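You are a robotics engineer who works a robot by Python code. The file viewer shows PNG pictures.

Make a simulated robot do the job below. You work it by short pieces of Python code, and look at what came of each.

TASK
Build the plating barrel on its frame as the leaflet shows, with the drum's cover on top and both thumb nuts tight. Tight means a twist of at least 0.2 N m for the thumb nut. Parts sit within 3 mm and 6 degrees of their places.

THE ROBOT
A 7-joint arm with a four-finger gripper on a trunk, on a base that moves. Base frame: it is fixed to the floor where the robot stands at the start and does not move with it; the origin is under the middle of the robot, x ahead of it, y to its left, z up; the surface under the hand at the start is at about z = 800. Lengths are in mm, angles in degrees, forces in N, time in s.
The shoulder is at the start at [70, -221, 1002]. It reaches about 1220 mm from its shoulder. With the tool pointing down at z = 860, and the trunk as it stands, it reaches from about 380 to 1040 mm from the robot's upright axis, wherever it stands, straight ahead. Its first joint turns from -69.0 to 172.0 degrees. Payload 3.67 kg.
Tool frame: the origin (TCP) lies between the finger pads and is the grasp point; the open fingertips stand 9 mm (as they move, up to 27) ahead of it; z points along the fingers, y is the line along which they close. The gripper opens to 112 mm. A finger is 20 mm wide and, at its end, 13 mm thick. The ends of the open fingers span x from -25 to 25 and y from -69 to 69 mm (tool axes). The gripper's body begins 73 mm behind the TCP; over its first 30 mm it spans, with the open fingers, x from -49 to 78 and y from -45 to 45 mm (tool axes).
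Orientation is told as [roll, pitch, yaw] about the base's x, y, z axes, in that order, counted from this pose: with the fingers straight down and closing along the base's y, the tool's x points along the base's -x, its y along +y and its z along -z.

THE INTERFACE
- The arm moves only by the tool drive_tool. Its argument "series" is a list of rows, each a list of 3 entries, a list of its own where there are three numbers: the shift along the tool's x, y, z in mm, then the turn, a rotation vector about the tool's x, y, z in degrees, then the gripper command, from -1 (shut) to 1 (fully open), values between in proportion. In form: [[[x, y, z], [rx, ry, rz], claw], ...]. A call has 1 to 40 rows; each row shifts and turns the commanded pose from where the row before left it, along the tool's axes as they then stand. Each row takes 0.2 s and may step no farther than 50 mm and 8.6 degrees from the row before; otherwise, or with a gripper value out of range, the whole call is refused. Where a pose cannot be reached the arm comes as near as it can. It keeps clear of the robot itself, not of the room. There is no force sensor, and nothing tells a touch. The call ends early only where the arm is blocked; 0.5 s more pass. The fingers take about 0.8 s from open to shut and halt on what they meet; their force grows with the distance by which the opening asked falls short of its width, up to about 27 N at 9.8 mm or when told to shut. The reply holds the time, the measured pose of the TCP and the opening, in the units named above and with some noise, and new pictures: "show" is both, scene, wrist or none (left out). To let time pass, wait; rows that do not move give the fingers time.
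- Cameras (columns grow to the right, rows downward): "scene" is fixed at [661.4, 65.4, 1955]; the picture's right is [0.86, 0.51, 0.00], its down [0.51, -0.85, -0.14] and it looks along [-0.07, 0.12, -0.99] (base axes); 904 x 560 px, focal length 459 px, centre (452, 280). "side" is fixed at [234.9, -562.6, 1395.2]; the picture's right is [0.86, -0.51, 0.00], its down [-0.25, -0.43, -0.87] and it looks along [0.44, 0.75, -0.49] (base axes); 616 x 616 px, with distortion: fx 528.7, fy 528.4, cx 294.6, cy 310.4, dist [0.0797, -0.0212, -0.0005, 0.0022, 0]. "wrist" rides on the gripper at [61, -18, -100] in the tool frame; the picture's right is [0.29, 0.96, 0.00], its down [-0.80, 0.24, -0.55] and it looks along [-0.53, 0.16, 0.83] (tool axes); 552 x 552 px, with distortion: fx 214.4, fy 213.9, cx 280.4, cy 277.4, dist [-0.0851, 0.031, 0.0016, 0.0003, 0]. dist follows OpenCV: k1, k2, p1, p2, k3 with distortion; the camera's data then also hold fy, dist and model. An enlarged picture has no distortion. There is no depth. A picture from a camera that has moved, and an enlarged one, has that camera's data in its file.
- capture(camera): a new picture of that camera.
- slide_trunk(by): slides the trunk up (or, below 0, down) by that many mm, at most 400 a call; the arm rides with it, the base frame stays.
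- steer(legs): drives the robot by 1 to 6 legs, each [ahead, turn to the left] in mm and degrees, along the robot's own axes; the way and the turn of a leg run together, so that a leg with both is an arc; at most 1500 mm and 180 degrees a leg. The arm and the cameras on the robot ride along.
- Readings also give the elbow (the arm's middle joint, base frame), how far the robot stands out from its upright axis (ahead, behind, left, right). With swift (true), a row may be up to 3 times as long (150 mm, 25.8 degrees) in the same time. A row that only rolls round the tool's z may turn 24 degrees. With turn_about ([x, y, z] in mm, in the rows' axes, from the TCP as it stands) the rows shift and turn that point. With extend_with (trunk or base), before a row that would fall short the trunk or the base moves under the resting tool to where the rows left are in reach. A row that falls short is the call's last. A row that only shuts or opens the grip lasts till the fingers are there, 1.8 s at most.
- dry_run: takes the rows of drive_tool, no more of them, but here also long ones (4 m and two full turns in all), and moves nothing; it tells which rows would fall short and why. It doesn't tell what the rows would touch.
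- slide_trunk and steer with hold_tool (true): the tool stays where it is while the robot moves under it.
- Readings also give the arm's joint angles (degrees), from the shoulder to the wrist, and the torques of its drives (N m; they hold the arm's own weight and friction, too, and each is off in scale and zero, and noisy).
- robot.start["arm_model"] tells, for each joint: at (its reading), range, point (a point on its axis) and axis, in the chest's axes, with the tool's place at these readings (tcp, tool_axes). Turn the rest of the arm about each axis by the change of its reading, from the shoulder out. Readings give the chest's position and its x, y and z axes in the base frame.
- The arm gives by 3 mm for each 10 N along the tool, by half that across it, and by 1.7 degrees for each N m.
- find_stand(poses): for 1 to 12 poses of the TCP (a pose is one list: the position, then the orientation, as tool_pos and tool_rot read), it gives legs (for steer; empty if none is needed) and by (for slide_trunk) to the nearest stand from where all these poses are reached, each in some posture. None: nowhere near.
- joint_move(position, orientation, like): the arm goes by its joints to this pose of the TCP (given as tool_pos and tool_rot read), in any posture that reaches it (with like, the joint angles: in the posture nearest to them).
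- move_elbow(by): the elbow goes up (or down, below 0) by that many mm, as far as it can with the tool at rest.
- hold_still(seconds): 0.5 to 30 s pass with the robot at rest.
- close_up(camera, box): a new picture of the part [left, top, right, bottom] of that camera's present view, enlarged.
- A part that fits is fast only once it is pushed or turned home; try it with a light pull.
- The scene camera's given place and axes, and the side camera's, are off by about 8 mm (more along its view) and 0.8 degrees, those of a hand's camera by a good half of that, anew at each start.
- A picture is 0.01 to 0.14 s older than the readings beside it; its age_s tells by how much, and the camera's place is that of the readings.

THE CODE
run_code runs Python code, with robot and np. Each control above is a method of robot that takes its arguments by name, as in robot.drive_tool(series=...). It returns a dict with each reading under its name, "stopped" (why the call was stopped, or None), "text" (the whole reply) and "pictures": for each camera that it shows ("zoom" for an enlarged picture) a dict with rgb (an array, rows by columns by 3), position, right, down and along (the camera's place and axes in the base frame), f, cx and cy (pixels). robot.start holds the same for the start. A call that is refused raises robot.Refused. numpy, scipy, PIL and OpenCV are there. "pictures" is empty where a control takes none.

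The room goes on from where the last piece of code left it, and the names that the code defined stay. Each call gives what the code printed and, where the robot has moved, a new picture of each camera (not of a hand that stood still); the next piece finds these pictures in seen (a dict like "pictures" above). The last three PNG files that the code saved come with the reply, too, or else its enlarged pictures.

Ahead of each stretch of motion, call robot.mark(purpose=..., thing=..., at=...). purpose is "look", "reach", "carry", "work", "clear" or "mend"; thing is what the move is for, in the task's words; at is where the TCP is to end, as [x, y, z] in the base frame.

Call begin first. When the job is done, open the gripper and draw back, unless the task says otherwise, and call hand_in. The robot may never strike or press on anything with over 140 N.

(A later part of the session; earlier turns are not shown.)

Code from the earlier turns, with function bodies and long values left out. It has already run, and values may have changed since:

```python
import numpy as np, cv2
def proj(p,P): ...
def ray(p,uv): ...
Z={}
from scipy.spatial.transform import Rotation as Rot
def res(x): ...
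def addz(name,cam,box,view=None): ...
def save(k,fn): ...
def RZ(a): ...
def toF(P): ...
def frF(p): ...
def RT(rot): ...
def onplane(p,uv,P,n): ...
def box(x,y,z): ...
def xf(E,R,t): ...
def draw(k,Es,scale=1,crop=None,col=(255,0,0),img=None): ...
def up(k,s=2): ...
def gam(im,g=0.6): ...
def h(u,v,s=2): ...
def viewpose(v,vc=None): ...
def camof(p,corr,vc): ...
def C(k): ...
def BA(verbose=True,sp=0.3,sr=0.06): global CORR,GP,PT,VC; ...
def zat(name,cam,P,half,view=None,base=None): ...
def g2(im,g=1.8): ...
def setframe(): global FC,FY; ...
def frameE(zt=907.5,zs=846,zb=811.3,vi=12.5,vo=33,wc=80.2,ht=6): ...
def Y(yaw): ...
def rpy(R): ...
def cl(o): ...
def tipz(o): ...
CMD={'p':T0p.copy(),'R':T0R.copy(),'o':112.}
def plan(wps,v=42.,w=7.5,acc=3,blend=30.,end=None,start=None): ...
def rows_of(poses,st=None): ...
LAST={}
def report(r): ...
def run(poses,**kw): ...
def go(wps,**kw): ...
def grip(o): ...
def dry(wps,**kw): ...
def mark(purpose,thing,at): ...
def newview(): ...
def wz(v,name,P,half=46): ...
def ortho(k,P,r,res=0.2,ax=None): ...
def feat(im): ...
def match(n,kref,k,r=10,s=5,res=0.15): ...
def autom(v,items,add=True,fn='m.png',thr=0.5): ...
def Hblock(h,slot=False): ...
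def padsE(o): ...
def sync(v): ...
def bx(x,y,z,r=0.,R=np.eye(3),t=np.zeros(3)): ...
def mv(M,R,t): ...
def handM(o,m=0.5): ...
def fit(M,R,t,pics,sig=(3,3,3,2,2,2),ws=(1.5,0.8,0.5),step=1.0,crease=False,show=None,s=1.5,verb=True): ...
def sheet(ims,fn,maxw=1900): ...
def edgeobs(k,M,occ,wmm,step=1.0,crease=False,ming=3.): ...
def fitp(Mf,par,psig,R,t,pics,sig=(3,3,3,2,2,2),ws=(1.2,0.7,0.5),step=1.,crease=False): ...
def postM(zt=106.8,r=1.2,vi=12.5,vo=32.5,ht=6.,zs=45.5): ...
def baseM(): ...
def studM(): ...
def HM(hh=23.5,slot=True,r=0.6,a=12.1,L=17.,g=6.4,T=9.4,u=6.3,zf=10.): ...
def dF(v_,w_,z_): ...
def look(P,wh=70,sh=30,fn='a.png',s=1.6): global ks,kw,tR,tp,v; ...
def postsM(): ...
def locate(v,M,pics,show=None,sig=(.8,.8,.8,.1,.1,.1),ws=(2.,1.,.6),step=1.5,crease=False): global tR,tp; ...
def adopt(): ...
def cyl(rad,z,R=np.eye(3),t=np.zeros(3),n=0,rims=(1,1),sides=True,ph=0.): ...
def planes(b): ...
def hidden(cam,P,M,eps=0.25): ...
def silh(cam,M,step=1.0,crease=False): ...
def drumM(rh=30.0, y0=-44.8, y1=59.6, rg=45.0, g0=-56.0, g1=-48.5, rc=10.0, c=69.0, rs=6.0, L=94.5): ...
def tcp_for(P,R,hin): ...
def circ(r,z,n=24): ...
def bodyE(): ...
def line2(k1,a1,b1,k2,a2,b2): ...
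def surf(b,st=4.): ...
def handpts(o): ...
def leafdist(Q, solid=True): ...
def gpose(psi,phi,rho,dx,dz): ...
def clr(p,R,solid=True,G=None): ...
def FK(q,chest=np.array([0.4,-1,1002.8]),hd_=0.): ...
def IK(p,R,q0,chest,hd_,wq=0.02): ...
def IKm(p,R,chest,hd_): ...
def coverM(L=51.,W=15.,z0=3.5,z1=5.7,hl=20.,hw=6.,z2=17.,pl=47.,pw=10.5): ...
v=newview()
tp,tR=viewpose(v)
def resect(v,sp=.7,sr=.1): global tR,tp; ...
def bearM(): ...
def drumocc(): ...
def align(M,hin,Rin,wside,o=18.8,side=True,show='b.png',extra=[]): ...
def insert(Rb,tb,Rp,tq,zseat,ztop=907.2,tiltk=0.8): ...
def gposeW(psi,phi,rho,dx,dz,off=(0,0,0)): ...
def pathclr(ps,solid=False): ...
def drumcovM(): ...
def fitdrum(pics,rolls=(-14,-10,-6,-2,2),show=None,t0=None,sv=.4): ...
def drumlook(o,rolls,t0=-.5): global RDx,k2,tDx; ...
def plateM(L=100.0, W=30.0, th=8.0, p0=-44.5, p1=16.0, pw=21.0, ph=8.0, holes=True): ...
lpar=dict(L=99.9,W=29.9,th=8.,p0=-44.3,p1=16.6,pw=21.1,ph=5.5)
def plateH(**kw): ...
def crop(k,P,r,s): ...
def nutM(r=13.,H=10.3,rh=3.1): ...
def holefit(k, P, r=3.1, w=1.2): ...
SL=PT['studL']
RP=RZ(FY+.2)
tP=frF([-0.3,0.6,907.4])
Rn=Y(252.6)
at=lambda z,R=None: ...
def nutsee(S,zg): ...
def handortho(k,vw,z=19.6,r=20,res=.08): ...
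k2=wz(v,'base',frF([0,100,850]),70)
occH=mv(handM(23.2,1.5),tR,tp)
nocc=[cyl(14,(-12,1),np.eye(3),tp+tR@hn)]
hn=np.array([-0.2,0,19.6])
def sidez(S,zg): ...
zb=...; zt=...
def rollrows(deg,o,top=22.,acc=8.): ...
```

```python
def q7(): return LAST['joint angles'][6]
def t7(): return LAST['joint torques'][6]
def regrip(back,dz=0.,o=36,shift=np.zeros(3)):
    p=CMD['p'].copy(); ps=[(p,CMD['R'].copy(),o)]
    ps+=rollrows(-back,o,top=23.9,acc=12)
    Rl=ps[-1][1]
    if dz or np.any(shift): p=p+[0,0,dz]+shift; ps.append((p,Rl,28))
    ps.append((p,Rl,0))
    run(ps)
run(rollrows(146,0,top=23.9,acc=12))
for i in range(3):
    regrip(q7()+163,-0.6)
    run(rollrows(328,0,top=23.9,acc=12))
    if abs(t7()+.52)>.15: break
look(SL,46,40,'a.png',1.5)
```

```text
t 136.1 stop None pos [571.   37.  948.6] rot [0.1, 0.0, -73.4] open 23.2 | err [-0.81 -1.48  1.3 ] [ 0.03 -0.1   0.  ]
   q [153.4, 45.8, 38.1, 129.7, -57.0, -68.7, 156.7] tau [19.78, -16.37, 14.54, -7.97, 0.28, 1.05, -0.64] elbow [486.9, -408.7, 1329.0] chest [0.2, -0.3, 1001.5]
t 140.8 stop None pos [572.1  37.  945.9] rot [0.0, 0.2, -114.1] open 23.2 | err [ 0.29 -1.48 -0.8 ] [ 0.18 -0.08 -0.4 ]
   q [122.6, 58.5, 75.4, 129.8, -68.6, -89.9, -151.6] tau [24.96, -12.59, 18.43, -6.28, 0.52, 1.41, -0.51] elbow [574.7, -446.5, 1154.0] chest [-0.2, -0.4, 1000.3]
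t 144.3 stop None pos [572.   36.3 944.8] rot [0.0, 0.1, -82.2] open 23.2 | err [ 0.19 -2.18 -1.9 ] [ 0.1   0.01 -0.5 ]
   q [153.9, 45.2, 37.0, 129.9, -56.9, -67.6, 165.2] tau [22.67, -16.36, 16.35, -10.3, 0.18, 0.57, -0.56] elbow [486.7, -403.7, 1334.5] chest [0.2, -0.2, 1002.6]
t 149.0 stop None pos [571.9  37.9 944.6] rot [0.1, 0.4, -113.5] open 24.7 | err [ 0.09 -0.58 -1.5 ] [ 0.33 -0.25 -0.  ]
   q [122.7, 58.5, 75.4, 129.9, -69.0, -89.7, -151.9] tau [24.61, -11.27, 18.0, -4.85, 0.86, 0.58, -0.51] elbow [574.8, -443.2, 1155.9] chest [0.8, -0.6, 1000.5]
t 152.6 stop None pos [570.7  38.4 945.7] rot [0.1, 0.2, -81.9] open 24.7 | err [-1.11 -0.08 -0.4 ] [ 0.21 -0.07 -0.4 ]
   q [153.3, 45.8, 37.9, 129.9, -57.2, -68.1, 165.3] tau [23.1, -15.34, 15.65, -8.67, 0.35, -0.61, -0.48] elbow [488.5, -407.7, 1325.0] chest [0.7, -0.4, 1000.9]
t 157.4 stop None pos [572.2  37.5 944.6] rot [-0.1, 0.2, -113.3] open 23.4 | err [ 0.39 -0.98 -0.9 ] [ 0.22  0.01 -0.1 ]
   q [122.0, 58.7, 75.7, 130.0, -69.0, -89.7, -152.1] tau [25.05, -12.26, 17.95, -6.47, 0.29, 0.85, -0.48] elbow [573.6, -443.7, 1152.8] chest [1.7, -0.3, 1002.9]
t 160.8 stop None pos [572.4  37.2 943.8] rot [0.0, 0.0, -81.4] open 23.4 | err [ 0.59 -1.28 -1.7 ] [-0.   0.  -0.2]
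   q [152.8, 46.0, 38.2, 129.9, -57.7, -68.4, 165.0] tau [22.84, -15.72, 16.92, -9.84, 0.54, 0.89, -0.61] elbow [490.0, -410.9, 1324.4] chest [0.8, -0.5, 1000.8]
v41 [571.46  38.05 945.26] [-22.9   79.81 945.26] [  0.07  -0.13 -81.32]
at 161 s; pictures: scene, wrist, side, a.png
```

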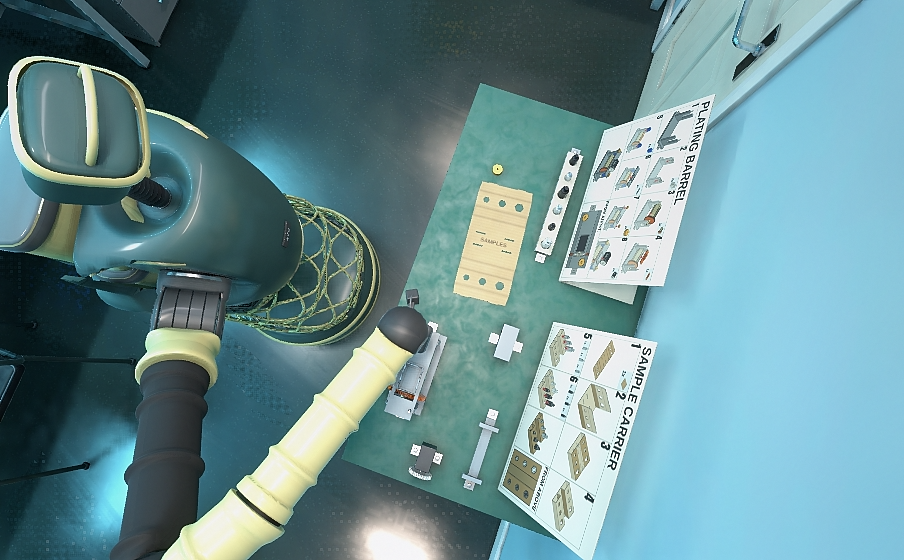

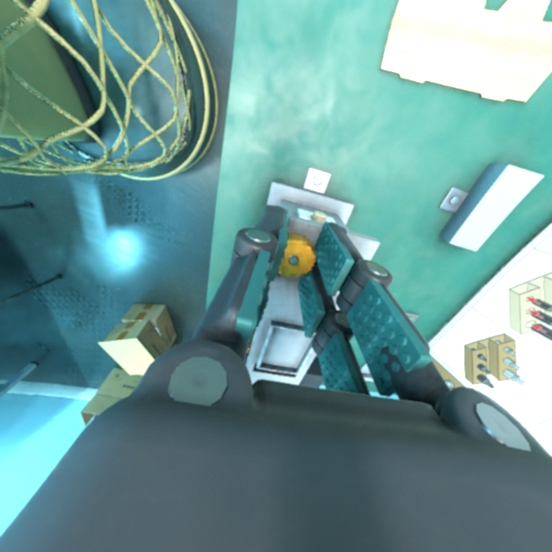

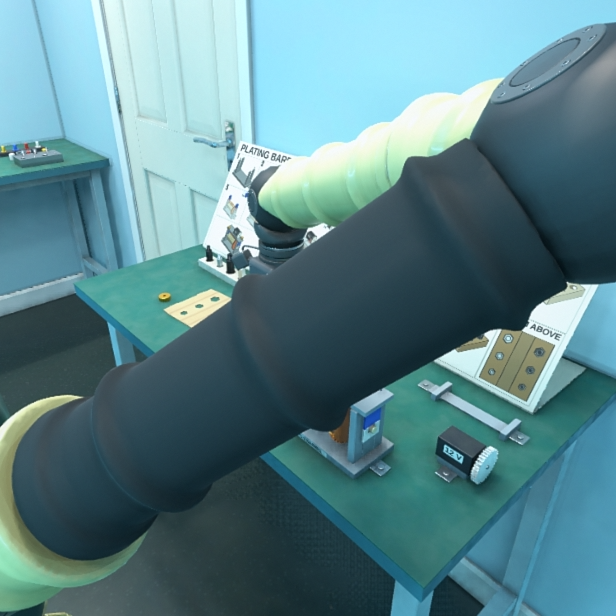

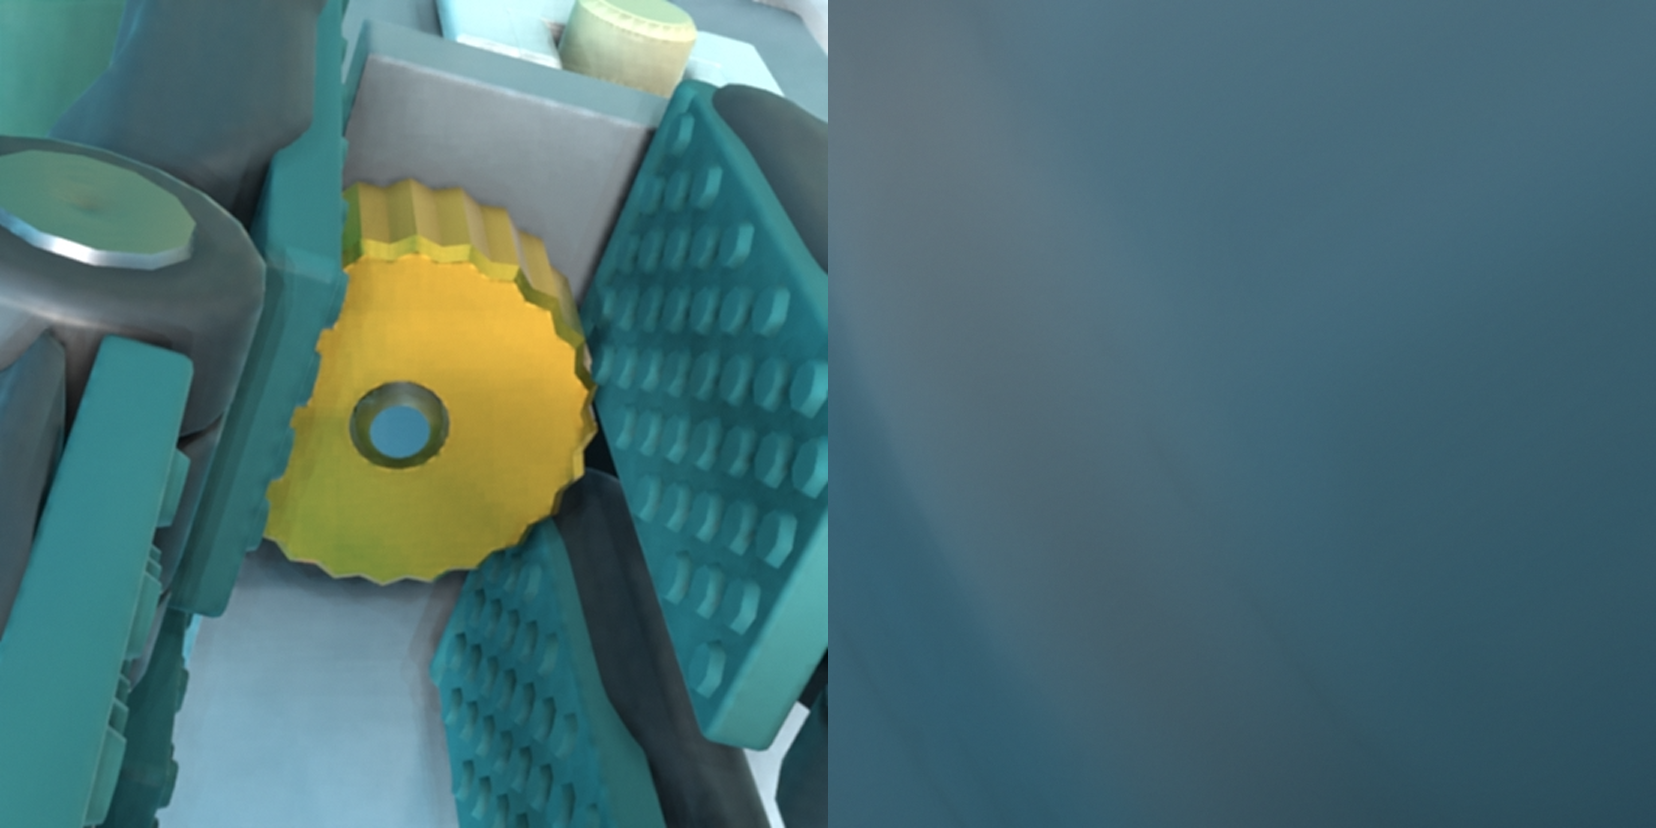

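```python
regrip(328,-0.7)
Q=sidez(SL,927)
look(SL,46,40,None)
sheet([crop('d_n',SL+[0,0,-5],120,4),handortho(kw,v,18.5)],'a.png')
```

```text
t 165.8 stop None pos [572.5  37.3 943.9] rot [0.3, 0.1, -113.1] open 23.4 | err [ 0.69 -1.18 -0.9 ] [-0.03 -0.32  0.1 ]
   q [121.3, 58.6, 76.5, 130.1, -69.5, -90.3, -152.0] tau [24.6, -11.83, 17.9, -6.41, 0.38, 0.77, -0.54] elbow [577.7, -443.3, 1151.2] chest [0.9, -0.7, 1001.3]
side: top z if on axis 926.82 lateral [ 0.02 -0.01] 3.25 0.111
v42 [570.16  37.43 944.27] [-24.29  79.44 944.27] [   0.23    0.1  -113.21]
at 166 s; pictures: scene, wrist, side, a.png
```

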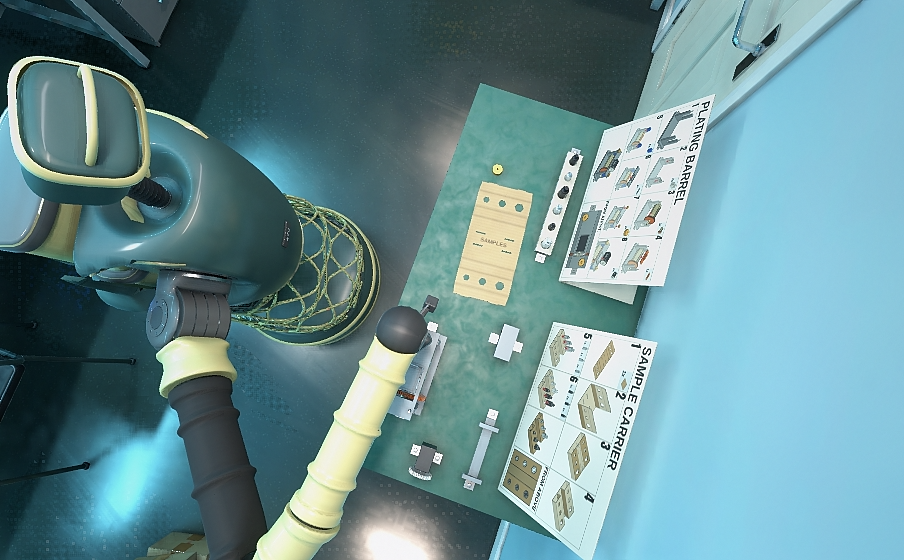

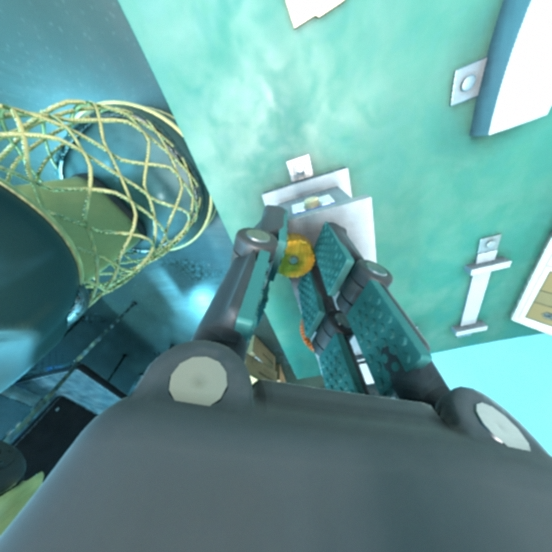

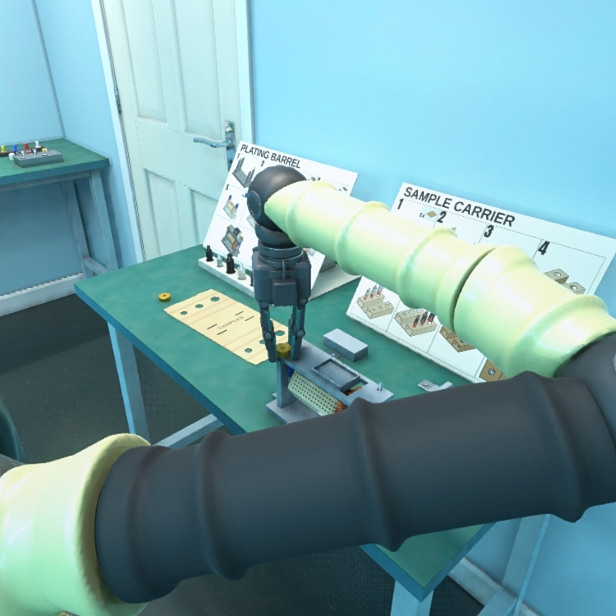

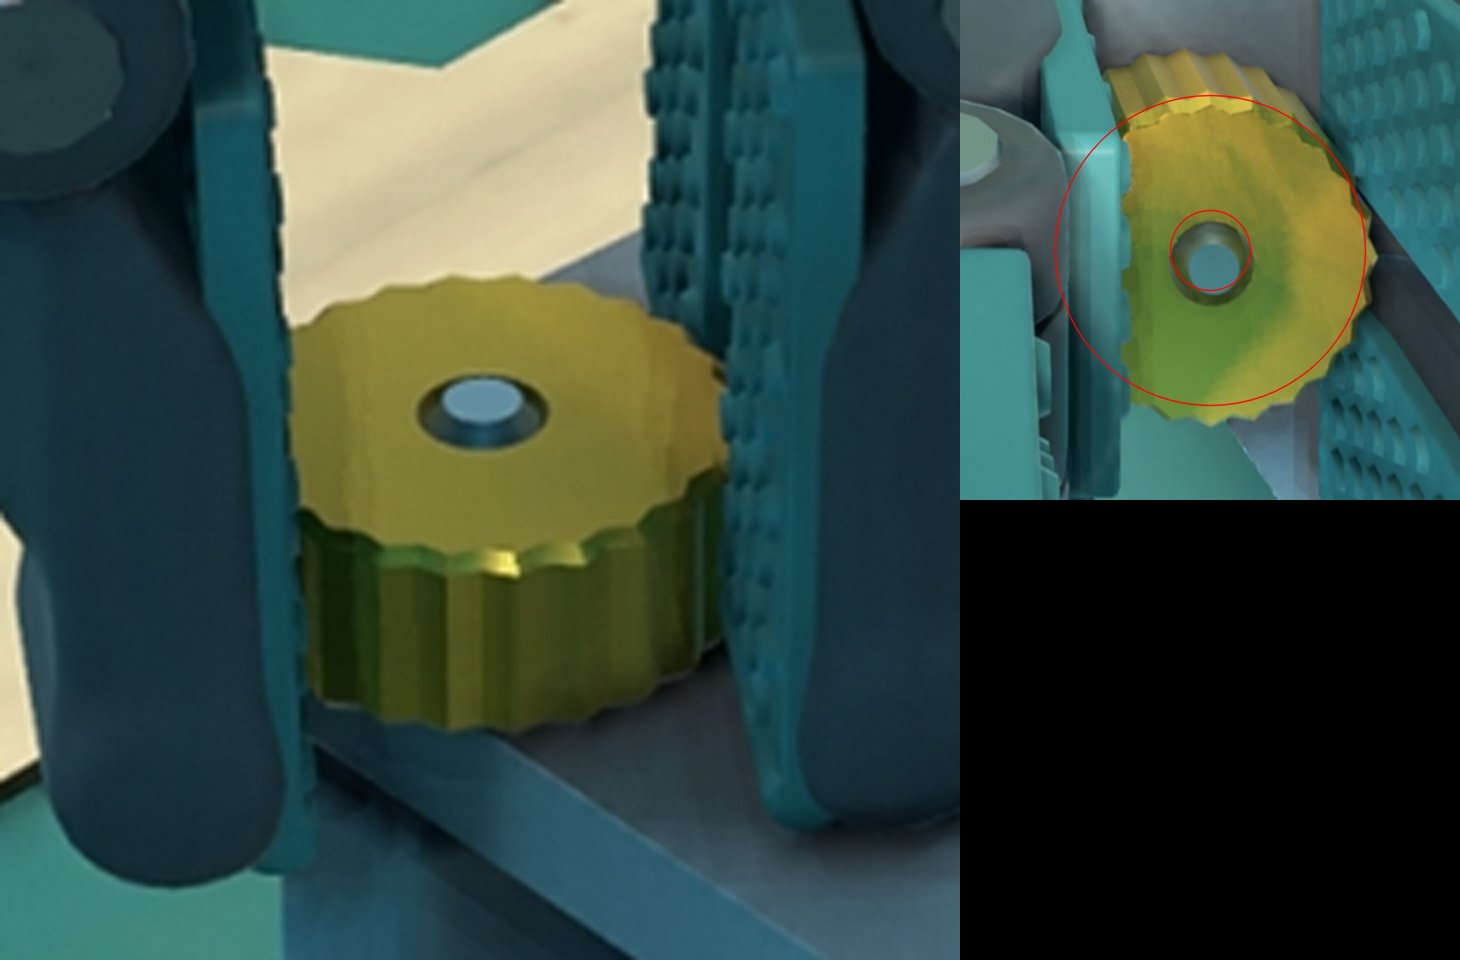

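```python
def t7avg(n=3):
    a=[t7()]
    for i in range(n):
        r=robot.capture(camera='wrist')
        if 'joint torques' in r: a.append(r['joint torques'][6])
    return float(np.mean(a)),a
base7,_=t7avg(4); print(base7,_)
tot=0
for d in (130,50,50,50,48):
    run(rollrows(d,0,top=20,acc=10)); tot+=d
    m,a_=t7avg(); print(tot,'t7',m-base7,a_)
    if abs(m-base7)>.17: break
look(SL,46,40,None)
sheet([handortho('v42_hand','v42',18.5),handortho(kw,v,18.5)],'a.png')
```

```text
-0.54 [-0.54]
t 167.9 stop None pos [572.4  37.  943.5] rot [0.0, 0.1, 116.7] open 22.8 | err [ 0.59 -1.48 -1.3 ] [-0.09 -0.05 -0.1 ]
   q [131.9, 56.6, 64.2, 130.0, -66.7, -84.4, -24.3] tau [24.46, -13.99, 17.71, -7.36, 0.32, 1.11, -0.33] elbow [556.3, -442.9, 1198.7] chest [0.8, -0.5, 1001.5]
130 t7 0.21000000000000002 [-0.33]
v43 [571.42  37.64 943.79] [-23.02  79.42 943.79] [ -0.08  -0.01 116.69]
at 168 s; pictures: scene, wrist, side, a.png
```

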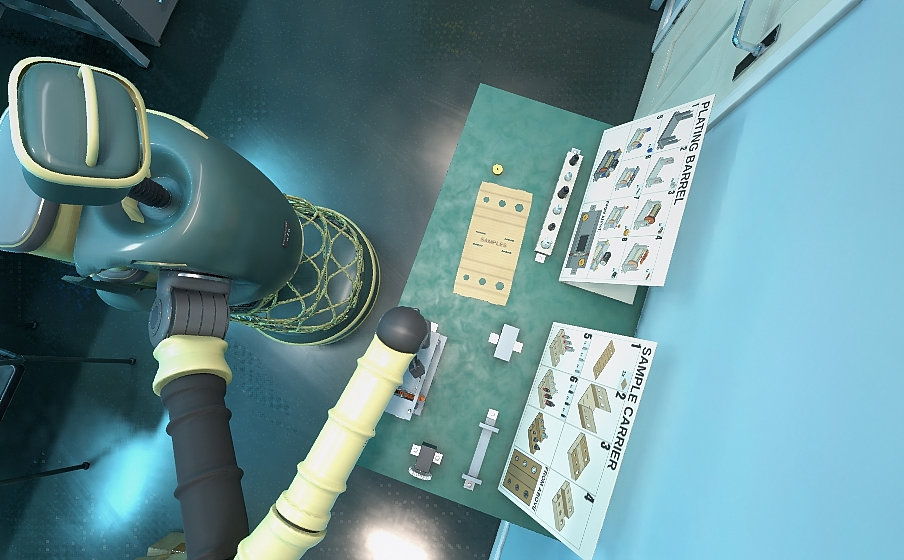

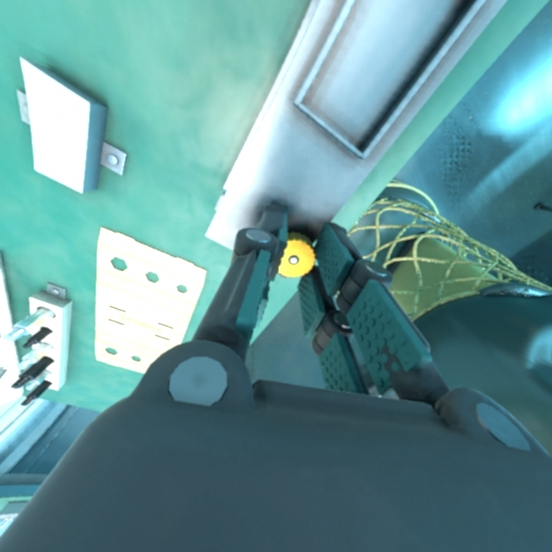

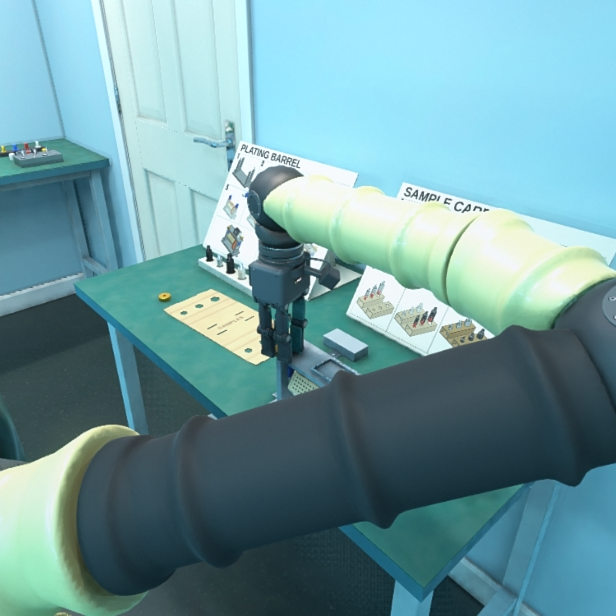

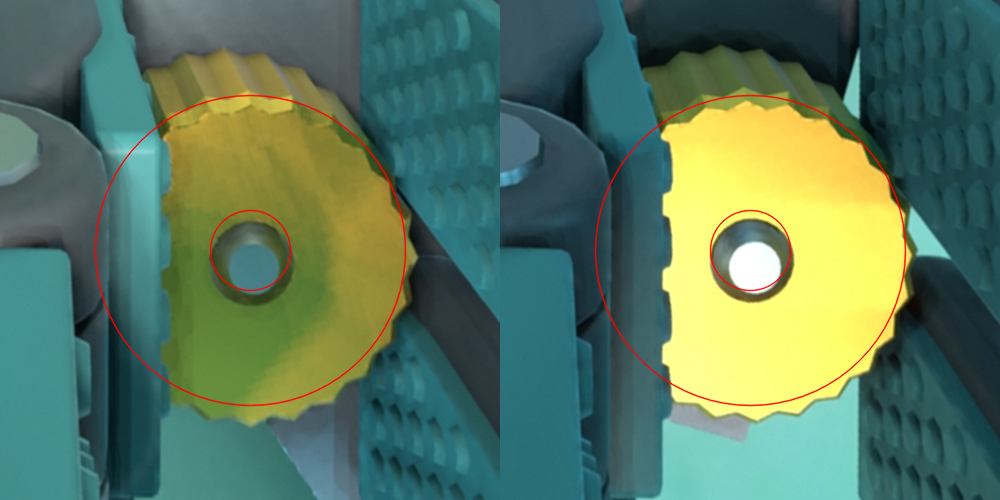

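```python
def t7avg(n=3):
    a=[t7()]
    for i in range(n):
        r=robot.hold_still(seconds=0.5); a.append(r['joint torques'][6])
    return float(np.mean(a)),a
print(t7avg(3))
def protr(k,vw,z=18.3):
    p,R=viewpose(vw); P=p+R@np.array([-.8,0,z])
    Ph,r,m=holefit(k,P,3.3,.35)
    Pt,r2,m2=holefit(k,Ph+R@np.array([-.5,.15,0]),2.0,.3)
    c=C(k)['position']; d=Ph-c; dh=np.linalg.norm(d[:2]); e=d[:2]/dh
    s=(Pt-Ph)[:2]@e; hgt=s/(dh+s)*(-d[2])
    print(k,'hole r %.2f (%.3f) tip r %.2f (%.3f) protrusion %.2f'%(r,m,r2,m2,hgt)); return hgt
for i in (41,42,43): protr(f'v{i}_hand',f'v{i}')
```

```text
(-0.48, [-0.33, -0.45, -0.57, -0.57])
v41_hand hole r 3.37 (0.021) tip r 2.03 (0.021) protrusion 0.85
v42_hand hole r 3.37 (0.028) tip r 2.03 (0.027) protrusion 0.84
v43_hand hole r 3.34 (0.015) tip r 2.06 (0.018) protrusion 1.10
at 169 s; pictures: scene, wrist, side
```

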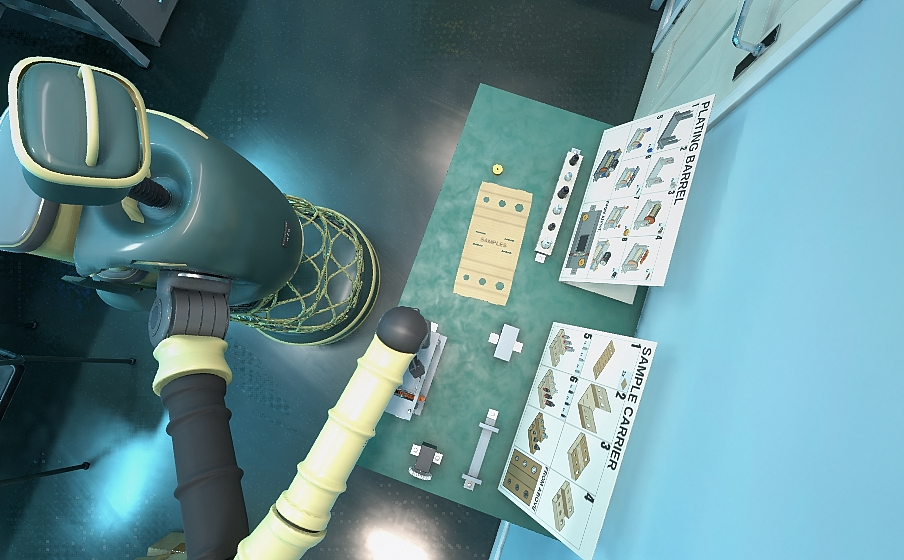

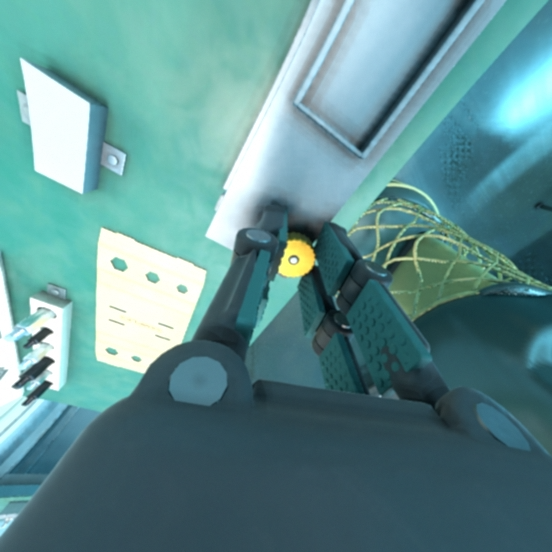

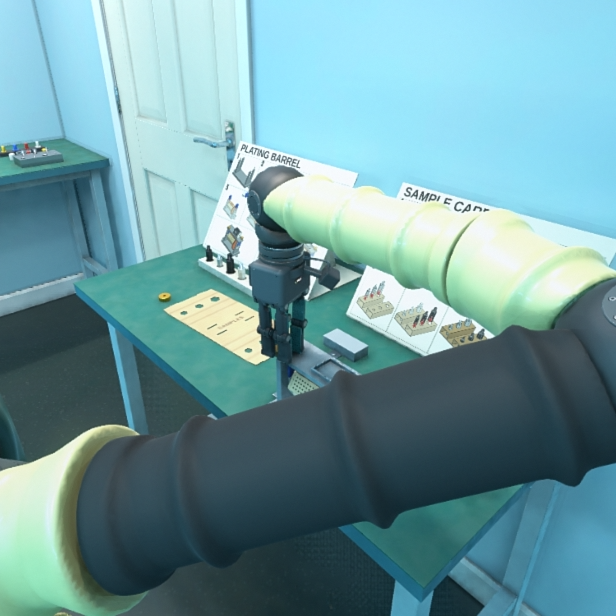

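```python
def teeth(k,vw,z=18.3):
    p,R=viewpose(vw); Ph,r,m=holefit(k,p+R@np.array([-.8,0,z]),3.3,.35); hc=R.T@(Ph-p)
    th=np.radians(np.arange(150,215,.5)); rr=np.arange(11.3,14.2,.05)
    P=p+(hc+np.stack([np.outer(np.cos(th),rr),np.outer(np.sin(th),rr),np.zeros((len(th),len(rr)))],-1).reshape(-1,3))@R.T
    uv=proj(C(k),P).reshape(len(th),len(rr),2).astype(np.float32); I=cv2.remap(Z[k]['rgb'].astype(np.float32),uv[...,0],uv[...,1],cv2.INTER_LINEAR)
    yl=(I[...,0]+I[...,1])/2-I[...,2]; yl=np.clip((yl-np.median(yl[:,-4:],axis=1)[:,None])/(np.median(yl[:,:4],axis=1)-np.median(yl[:,-4:],axis=1))[:,None],0,1); rad=11.3+yl.sum(1)*.05
    best=None
    for n in (20,22,24,26,28):
        A=np.c_[np.cos(n*(th-np.pi)),np.sin(n*(th-np.pi)),np.ones_like(th),th]; x,res,_,_=np.linalg.lstsq(A,rad,rcond=None)
        if n==24: ph=np.degrees(np.arctan2(x[1],x[0]))/n; am=np.hypot(x[0],x[1])
        if best is None or res[0]<best[0]: best=(res[0],n)
    print(k,'best n',best[1],'phase %.1f amp %.2f'%(ph,am),'centre',hc); return ph
for i in (41,42,43): teeth(f'v{i}_hand',f'v{i}')
look(SL,46,40,None); teeth(kw,v)
run(rollrows(8,0,top=20,acc=10))
look(SL,46,40,None); teeth(kw,v); protr(kw,v)
sheet([handortho('v43_hand','v43',18.5),handortho(kw,v,18.5)],'a.png')
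```

```text
v41_hand best n 26 phase 1.3 amp 0.15 centre [-0.84  0.07 18.3 ]
v42_hand best n 24 phase -0.7 amp 0.24 centre [-0.94  0.05 18.3 ]
v43_hand best n 24 phase -2.0 amp 0.26 centre [-0.71  0.07 18.3 ]
v44 [571.47  37.69 943.78] [-22.96  79.45 943.78] [ -0.07  -0.   116.61]
v44_hand best n 24 phase -2.1 amp 0.26 centre [-0.7   0.07 18.3 ]
t 169.9 stop None pos [572.4  37.  943.5] rot [-0.1, 0.1, 108.9] open 22.8 | err [ 0.59 -1.48 -1.3 ] [-0.06 -0.13  0.1 ]
   q [132.9, 56.4, 63.1, 130.0, -66.4, -83.8, -16.8] tau [23.98, -14.84, 17.38, -7.06, 0.31, 1.0, -0.38] elbow [557.1, -442.9, 1200.8] chest [0.8, -0.4, 1001.5]
v45 [571.46  38.73 944.26] [-22.78  80.48 944.26] [ -0.05  -0.07 108.88]
v45_hand best n 24 phase -2.2 amp 0.24 centre [-0.69  0.07 18.3 ]
v45_hand hole r 3.33 (0.015) tip r 2.07 (0.018) protrusion 1.11
at 170 s; pictures: scene, wrist, side, a.png
```

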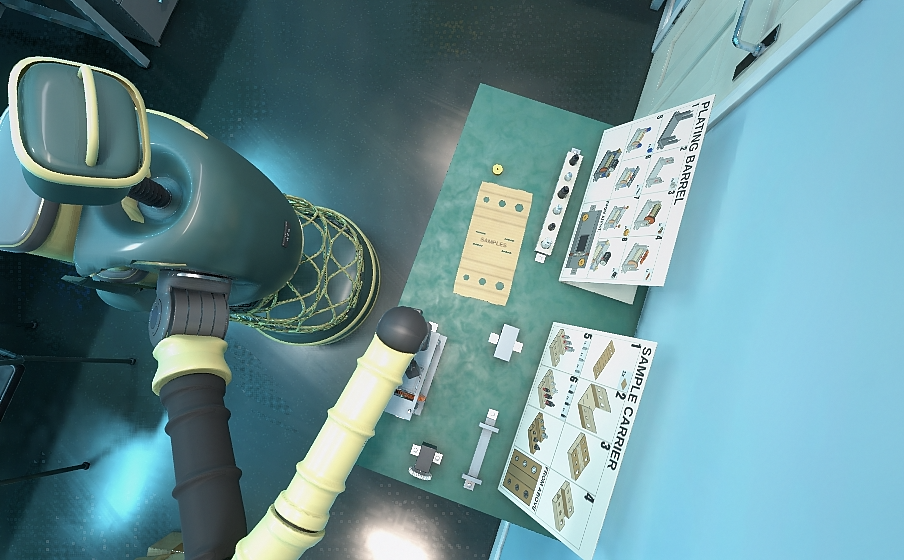

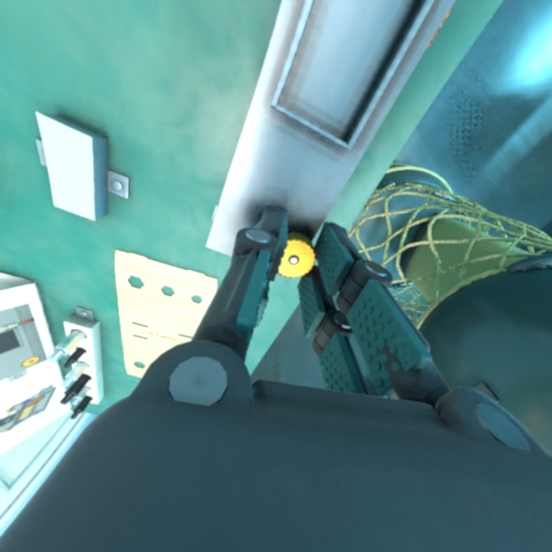

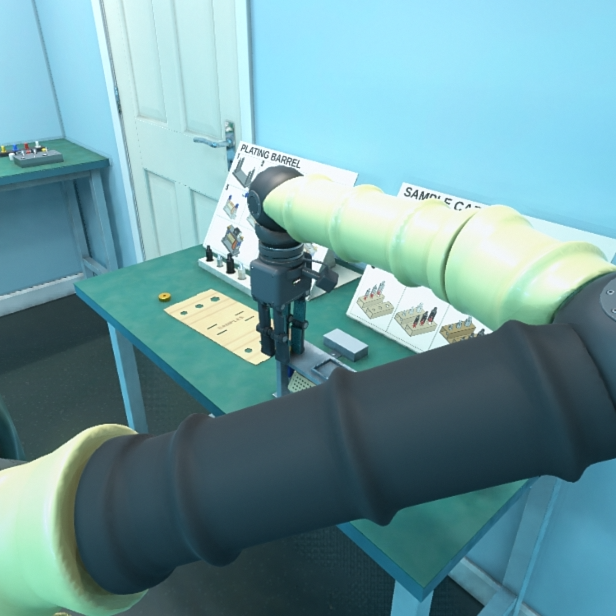

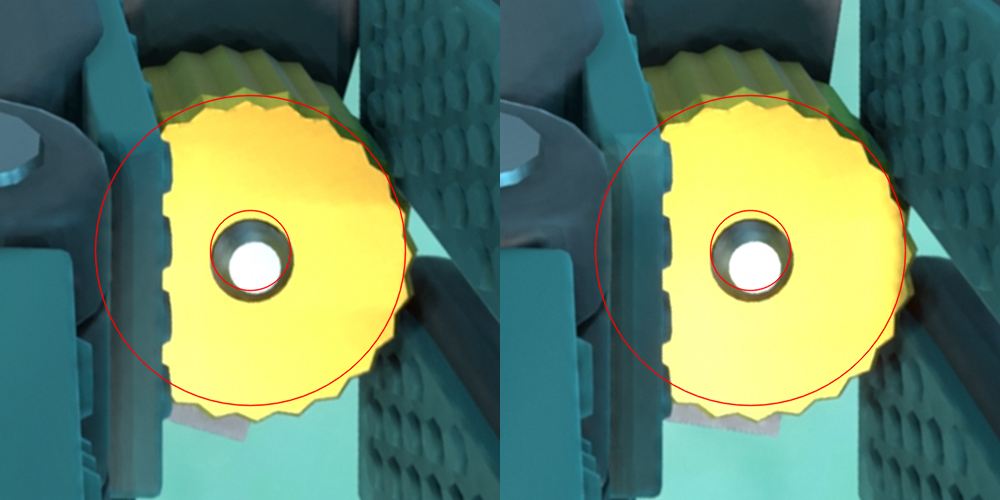

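```python
import io,contextlib
def chk(S):
    with contextlib.redirect_stdout(io.StringIO()):
        look(S,46,40,None); ph=teeth(kw,v); pr=protr(kw,v)
    return ph,pr
ph0=-2.2
for d in (37,37,37,37,37):
    run(rollrows(d,0,top=20,acc=10)); ph,pr=chk(SL)
    print('   t7 %.2f phase %.1f protrusion %.2f'%(t7()+.52,ph,pr))
    if t7()+.52>.35 or abs(ph-ph0)>2.5: break
sheet([handortho('v45_hand','v45',18.5),handortho(kw,v,18.5)],'a.png')
```

```text
t 170.8 stop None pos [572.4  37.2 943.4] rot [-0.2, 0.3, 72.2] open 22.8 | err [ 0.59 -1.28 -1.4 ] [-0.35 -0.1   0.4 ]
   q [135.8, 55.4, 59.5, 129.9, -65.5, -82.0, 19.0] tau [23.81, -15.1, 17.57, -7.22, 0.61, 1.18, -0.29] elbow [548.1, -439.4, 1219.5] chest [0.8, -0.5, 1001.6]
   t7 0.23 phase -4.6 protrusion 1.19
t 171.7 stop None pos [572.5  37.1 943.3] rot [-0.2, 0.0, 35.3] open 23.3 | err [ 0.69 -1.38 -1.5 ] [-0.16 -0.11  0.5 ]
   q [139.2, 54.2, 55.5, 130.0, -64.4, -79.7, 55.0] tau [25.14, -16.31, 18.17, -8.35, 0.52, 0.99, -0.28] elbow [540.9, -437.4, 1237.8] chest [1.1, -0.6, 1001.6]
   t7 0.24 phase 1.5 protrusion 1.21
at 172 s; pictures: scene, wrist, side, a.png
```

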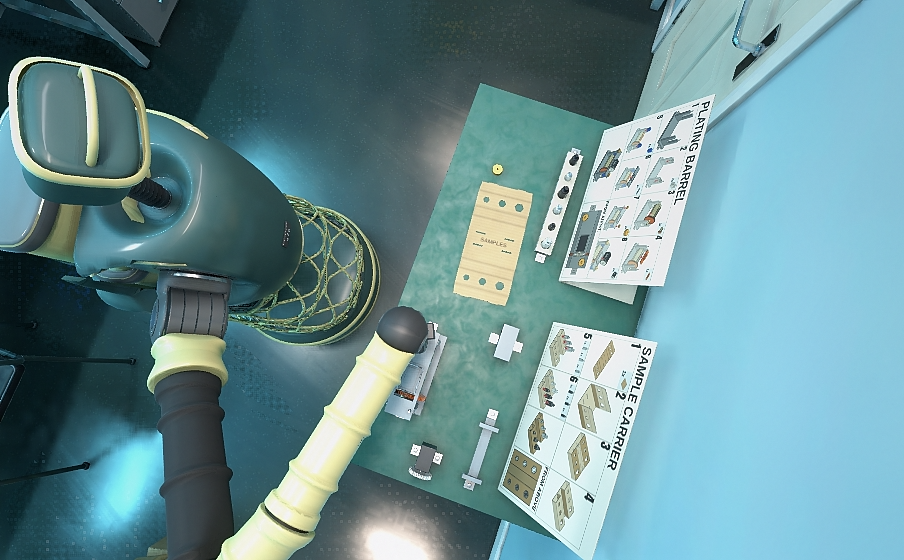

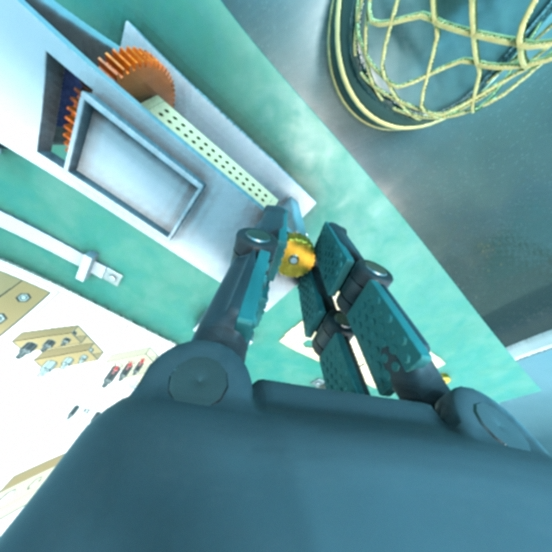

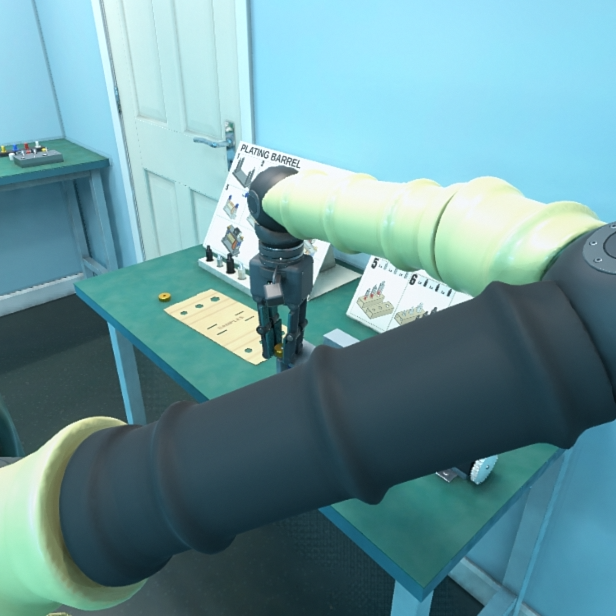

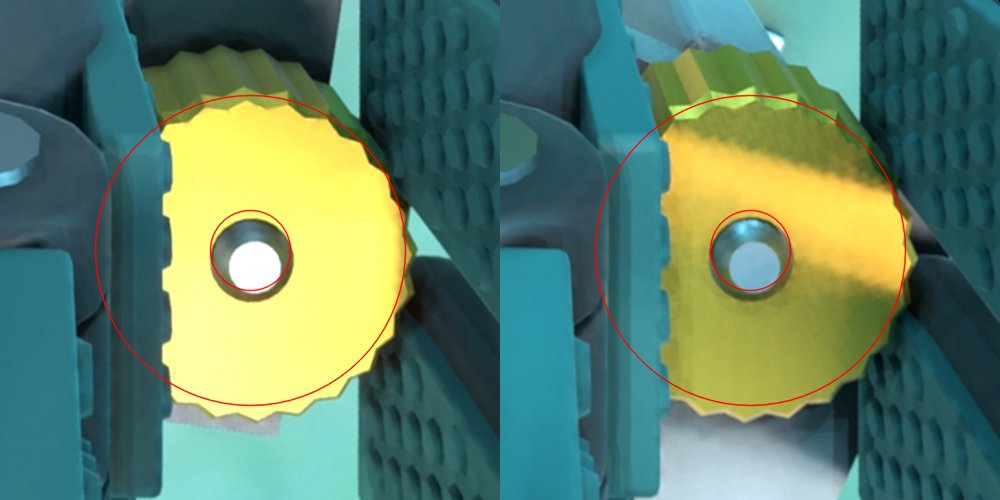

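```python
for d in (11,11,11):
    run(rollrows(d,0,top=20,acc=11)); ph,pr=chk(SL)
    print('   t7 %.2f phase %.1f protrusion %.2f'%(t7()+.55,ph,pr))
sheet([handortho(f'v{i}_hand',f'v{i}',18.5,r=17) for i in range(int(v[1:])-3,int(v[1:])+1)],'a.png')
```

```text
t 172.2 stop None pos [572.5  37.1 943.3] rot [-0.2, 0.1, 24.3] open 23.3 | err [ 0.69 -1.38 -1.5 ] [-0.22  0.01  0.5 ]
   q [140.7, 53.4, 53.6, 129.9, -63.8, -78.7, 65.4] tau [24.55, -16.27, 18.68, -8.29, 0.76, 1.79, -0.19] elbow [536.5, -432.4, 1245.9] chest [1.1, -0.8, 1001.7]
   t7 0.36 phase -0.9 protrusion 1.23
t 172.7 stop None pos [572.5  37.1 943.3] rot [-0.3, 0.0, 13.5] open 23.3 | err [ 0.69 -1.38 -1.5 ] [-0.29 -0.07  0.7 ]
   q [141.7, 53.1, 52.6, 129.8, -63.4, -78.2, 75.8] tau [24.32, -15.88, 17.98, -8.53, 0.56, 1.21, -0.15] elbow [531.3, -432.6, 1250.2] chest [-0.1, -0.3, 999.6]
   t7 0.40 phase -2.5 protrusion 1.26
t 173.2 stop None pos [572.4  37.  943.3] rot [0.1, -0.2, 2.4] open 23.6 | err [ 0.59 -1.48 -1.5 ] [ 0.11 -0.2   0.6 ]
   q [143.3, 52.4, 50.6, 130.0, -62.9, -76.9, 86.4] tau [23.81, -14.96, 17.89, -9.15, 0.35, 1.27, -0.14] elbow [529.3, -435.0, 1257.5] chest [-0.1, -0.3, 999.6]
   t7 0.41 phase -3.0 protrusion 1.23
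at 173 s; pictures: scene, wrist, side, a.png
```

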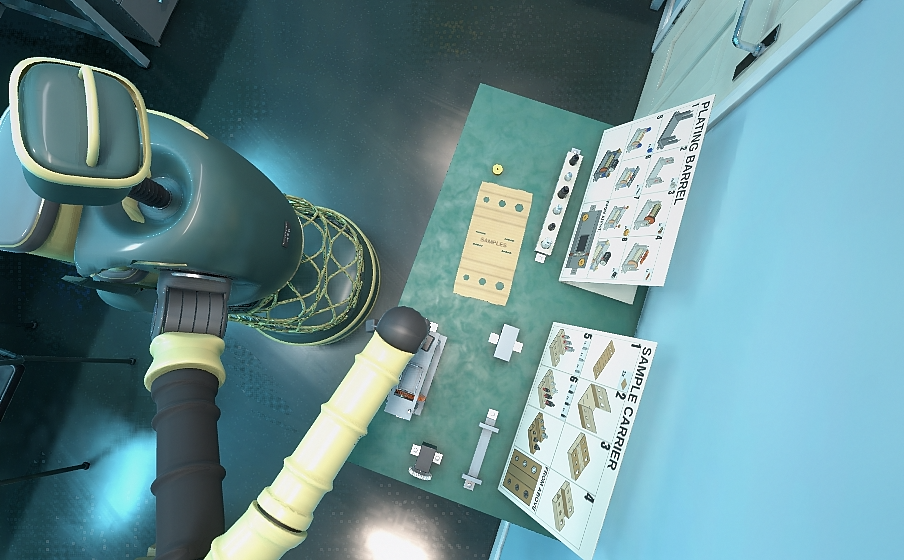

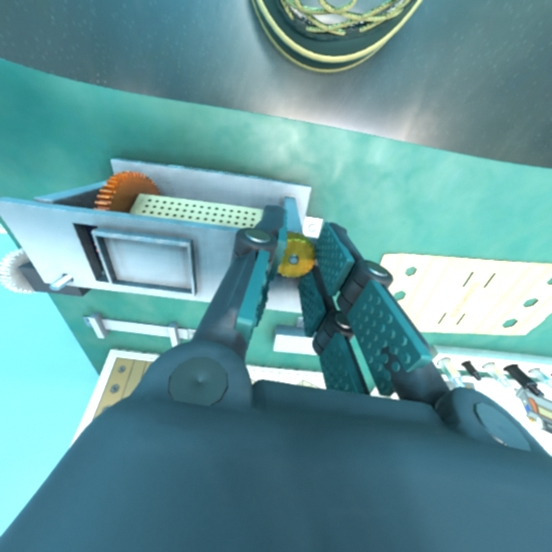

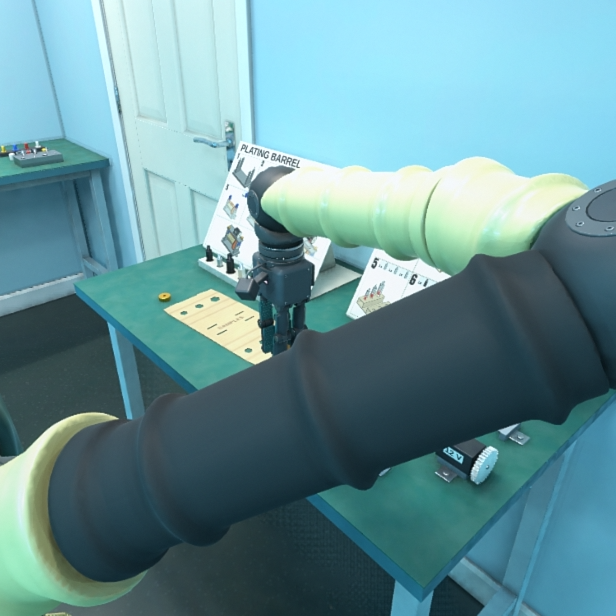

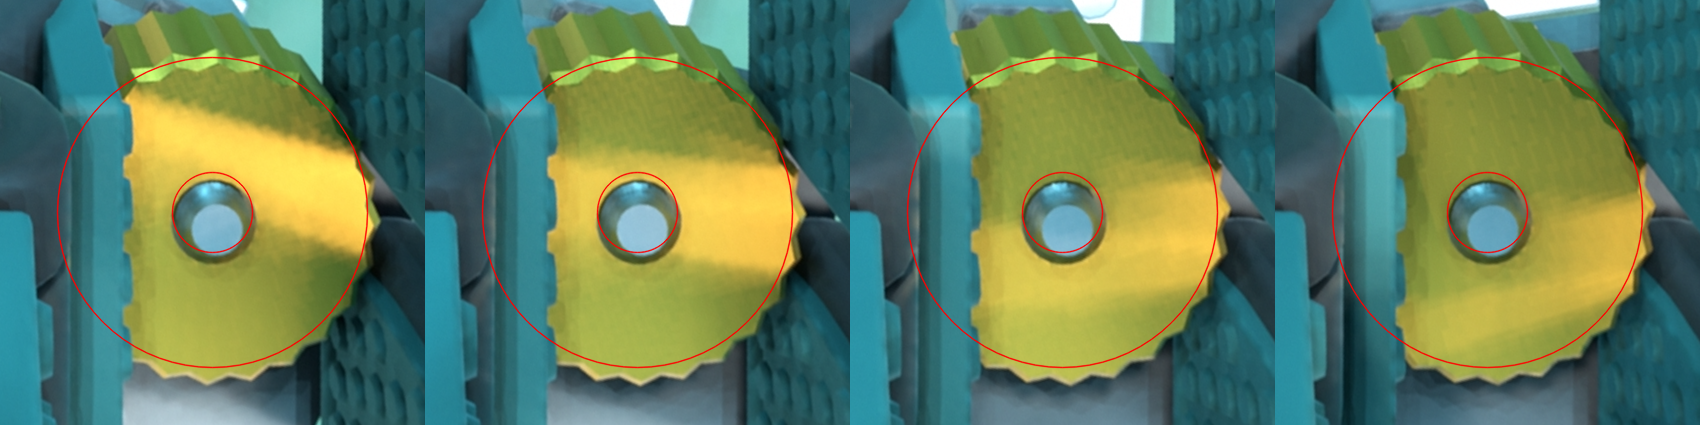

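```python
p=CMD['p'].copy(); R=CMD['R'].copy()
run([(p,R,30),(p+[0,0,1.6],R,28),(p+[0,0,1.6],R,0)]); ph,pr=chk(SL); print('   t7 %.2f phase %.1f protrusion %.2f'%(t7()+.55,ph,pr)); teeth(kw,v)
for d in (11,11):
    run(rollrows(d,0,top=20,acc=11)); ph,pr=chk(SL)
    print('   t7 %.2f phase %.1f protrusion %.2f'%(t7()+.55,ph,pr))
teeth(kw,v)
sheet([handortho(f'v{i}_hand',f'v{i}',18.5,r=17) for i in range(int(v[1:])-3,int(v[1:])+1)],'a.png')
```

```text
t 174.3 stop None pos [571.3  36.8 944.9] rot [0.0, -0.1, 1.7] open 23.6 | err [-0.51 -1.68 -1.5 ] [ 0.  -0.1 -0.1]
   q [142.7, 52.7, 51.4, 129.9, -63.0, -77.4, 87.1] tau [23.69, -15.56, 18.32, -9.15, 0.07, 1.06, -0.46] elbow [529.3, -432.4, 1254.8] chest [0.4, 0.3, 1001.0]
   t7 0.09 phase -3.3 protrusion 1.19
v51_hand best n 24 phase -3.3 amp 0.27 centre [ 0.15 -0.29 18.3 ]
t 174.9 stop None pos [571.3  36.8 944.9] rot [-0.1, -0.1, -8.4] open 23.6 | err [-0.51 -1.68 -1.5 ] [-0.11 -0.08  0.8 ]
   q [144.3, 51.9, 49.4, 129.9, -62.4, -76.2, 96.7] tau [24.24, -15.77, 17.79, -9.26, 0.5, 1.01, -0.11] elbow [526.3, -429.2, 1265.7] chest [0.4, 0.4, 1001.0]
   t7 0.44 phase -5.0 protrusion 1.27
t 175.5 stop None pos [571.3  36.9 944.9] rot [-0.2, -0.2, -19.1] open 24.1 | err [-0.51 -1.58 -1.5 ] [-0.26 -0.12  1.1 ]
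   q [145.2, 51.3, 48.4, 129.8, -61.8, -75.7, 107.1] tau [24.19, -14.83, 17.6, -9.45, 0.7, 1.24, -0.01] elbow [523.4, -426.5, 1271.9] chest [-0.1, -1.3, 1000.3]
   t7 0.54 phase 6.8 protrusion 1.28
v53_hand best n 22 phase 6.8 amp 0.20 centre [ 0.14 -0.32 18.3 ]
at 175 s; pictures: scene, wrist, side, a.png
```

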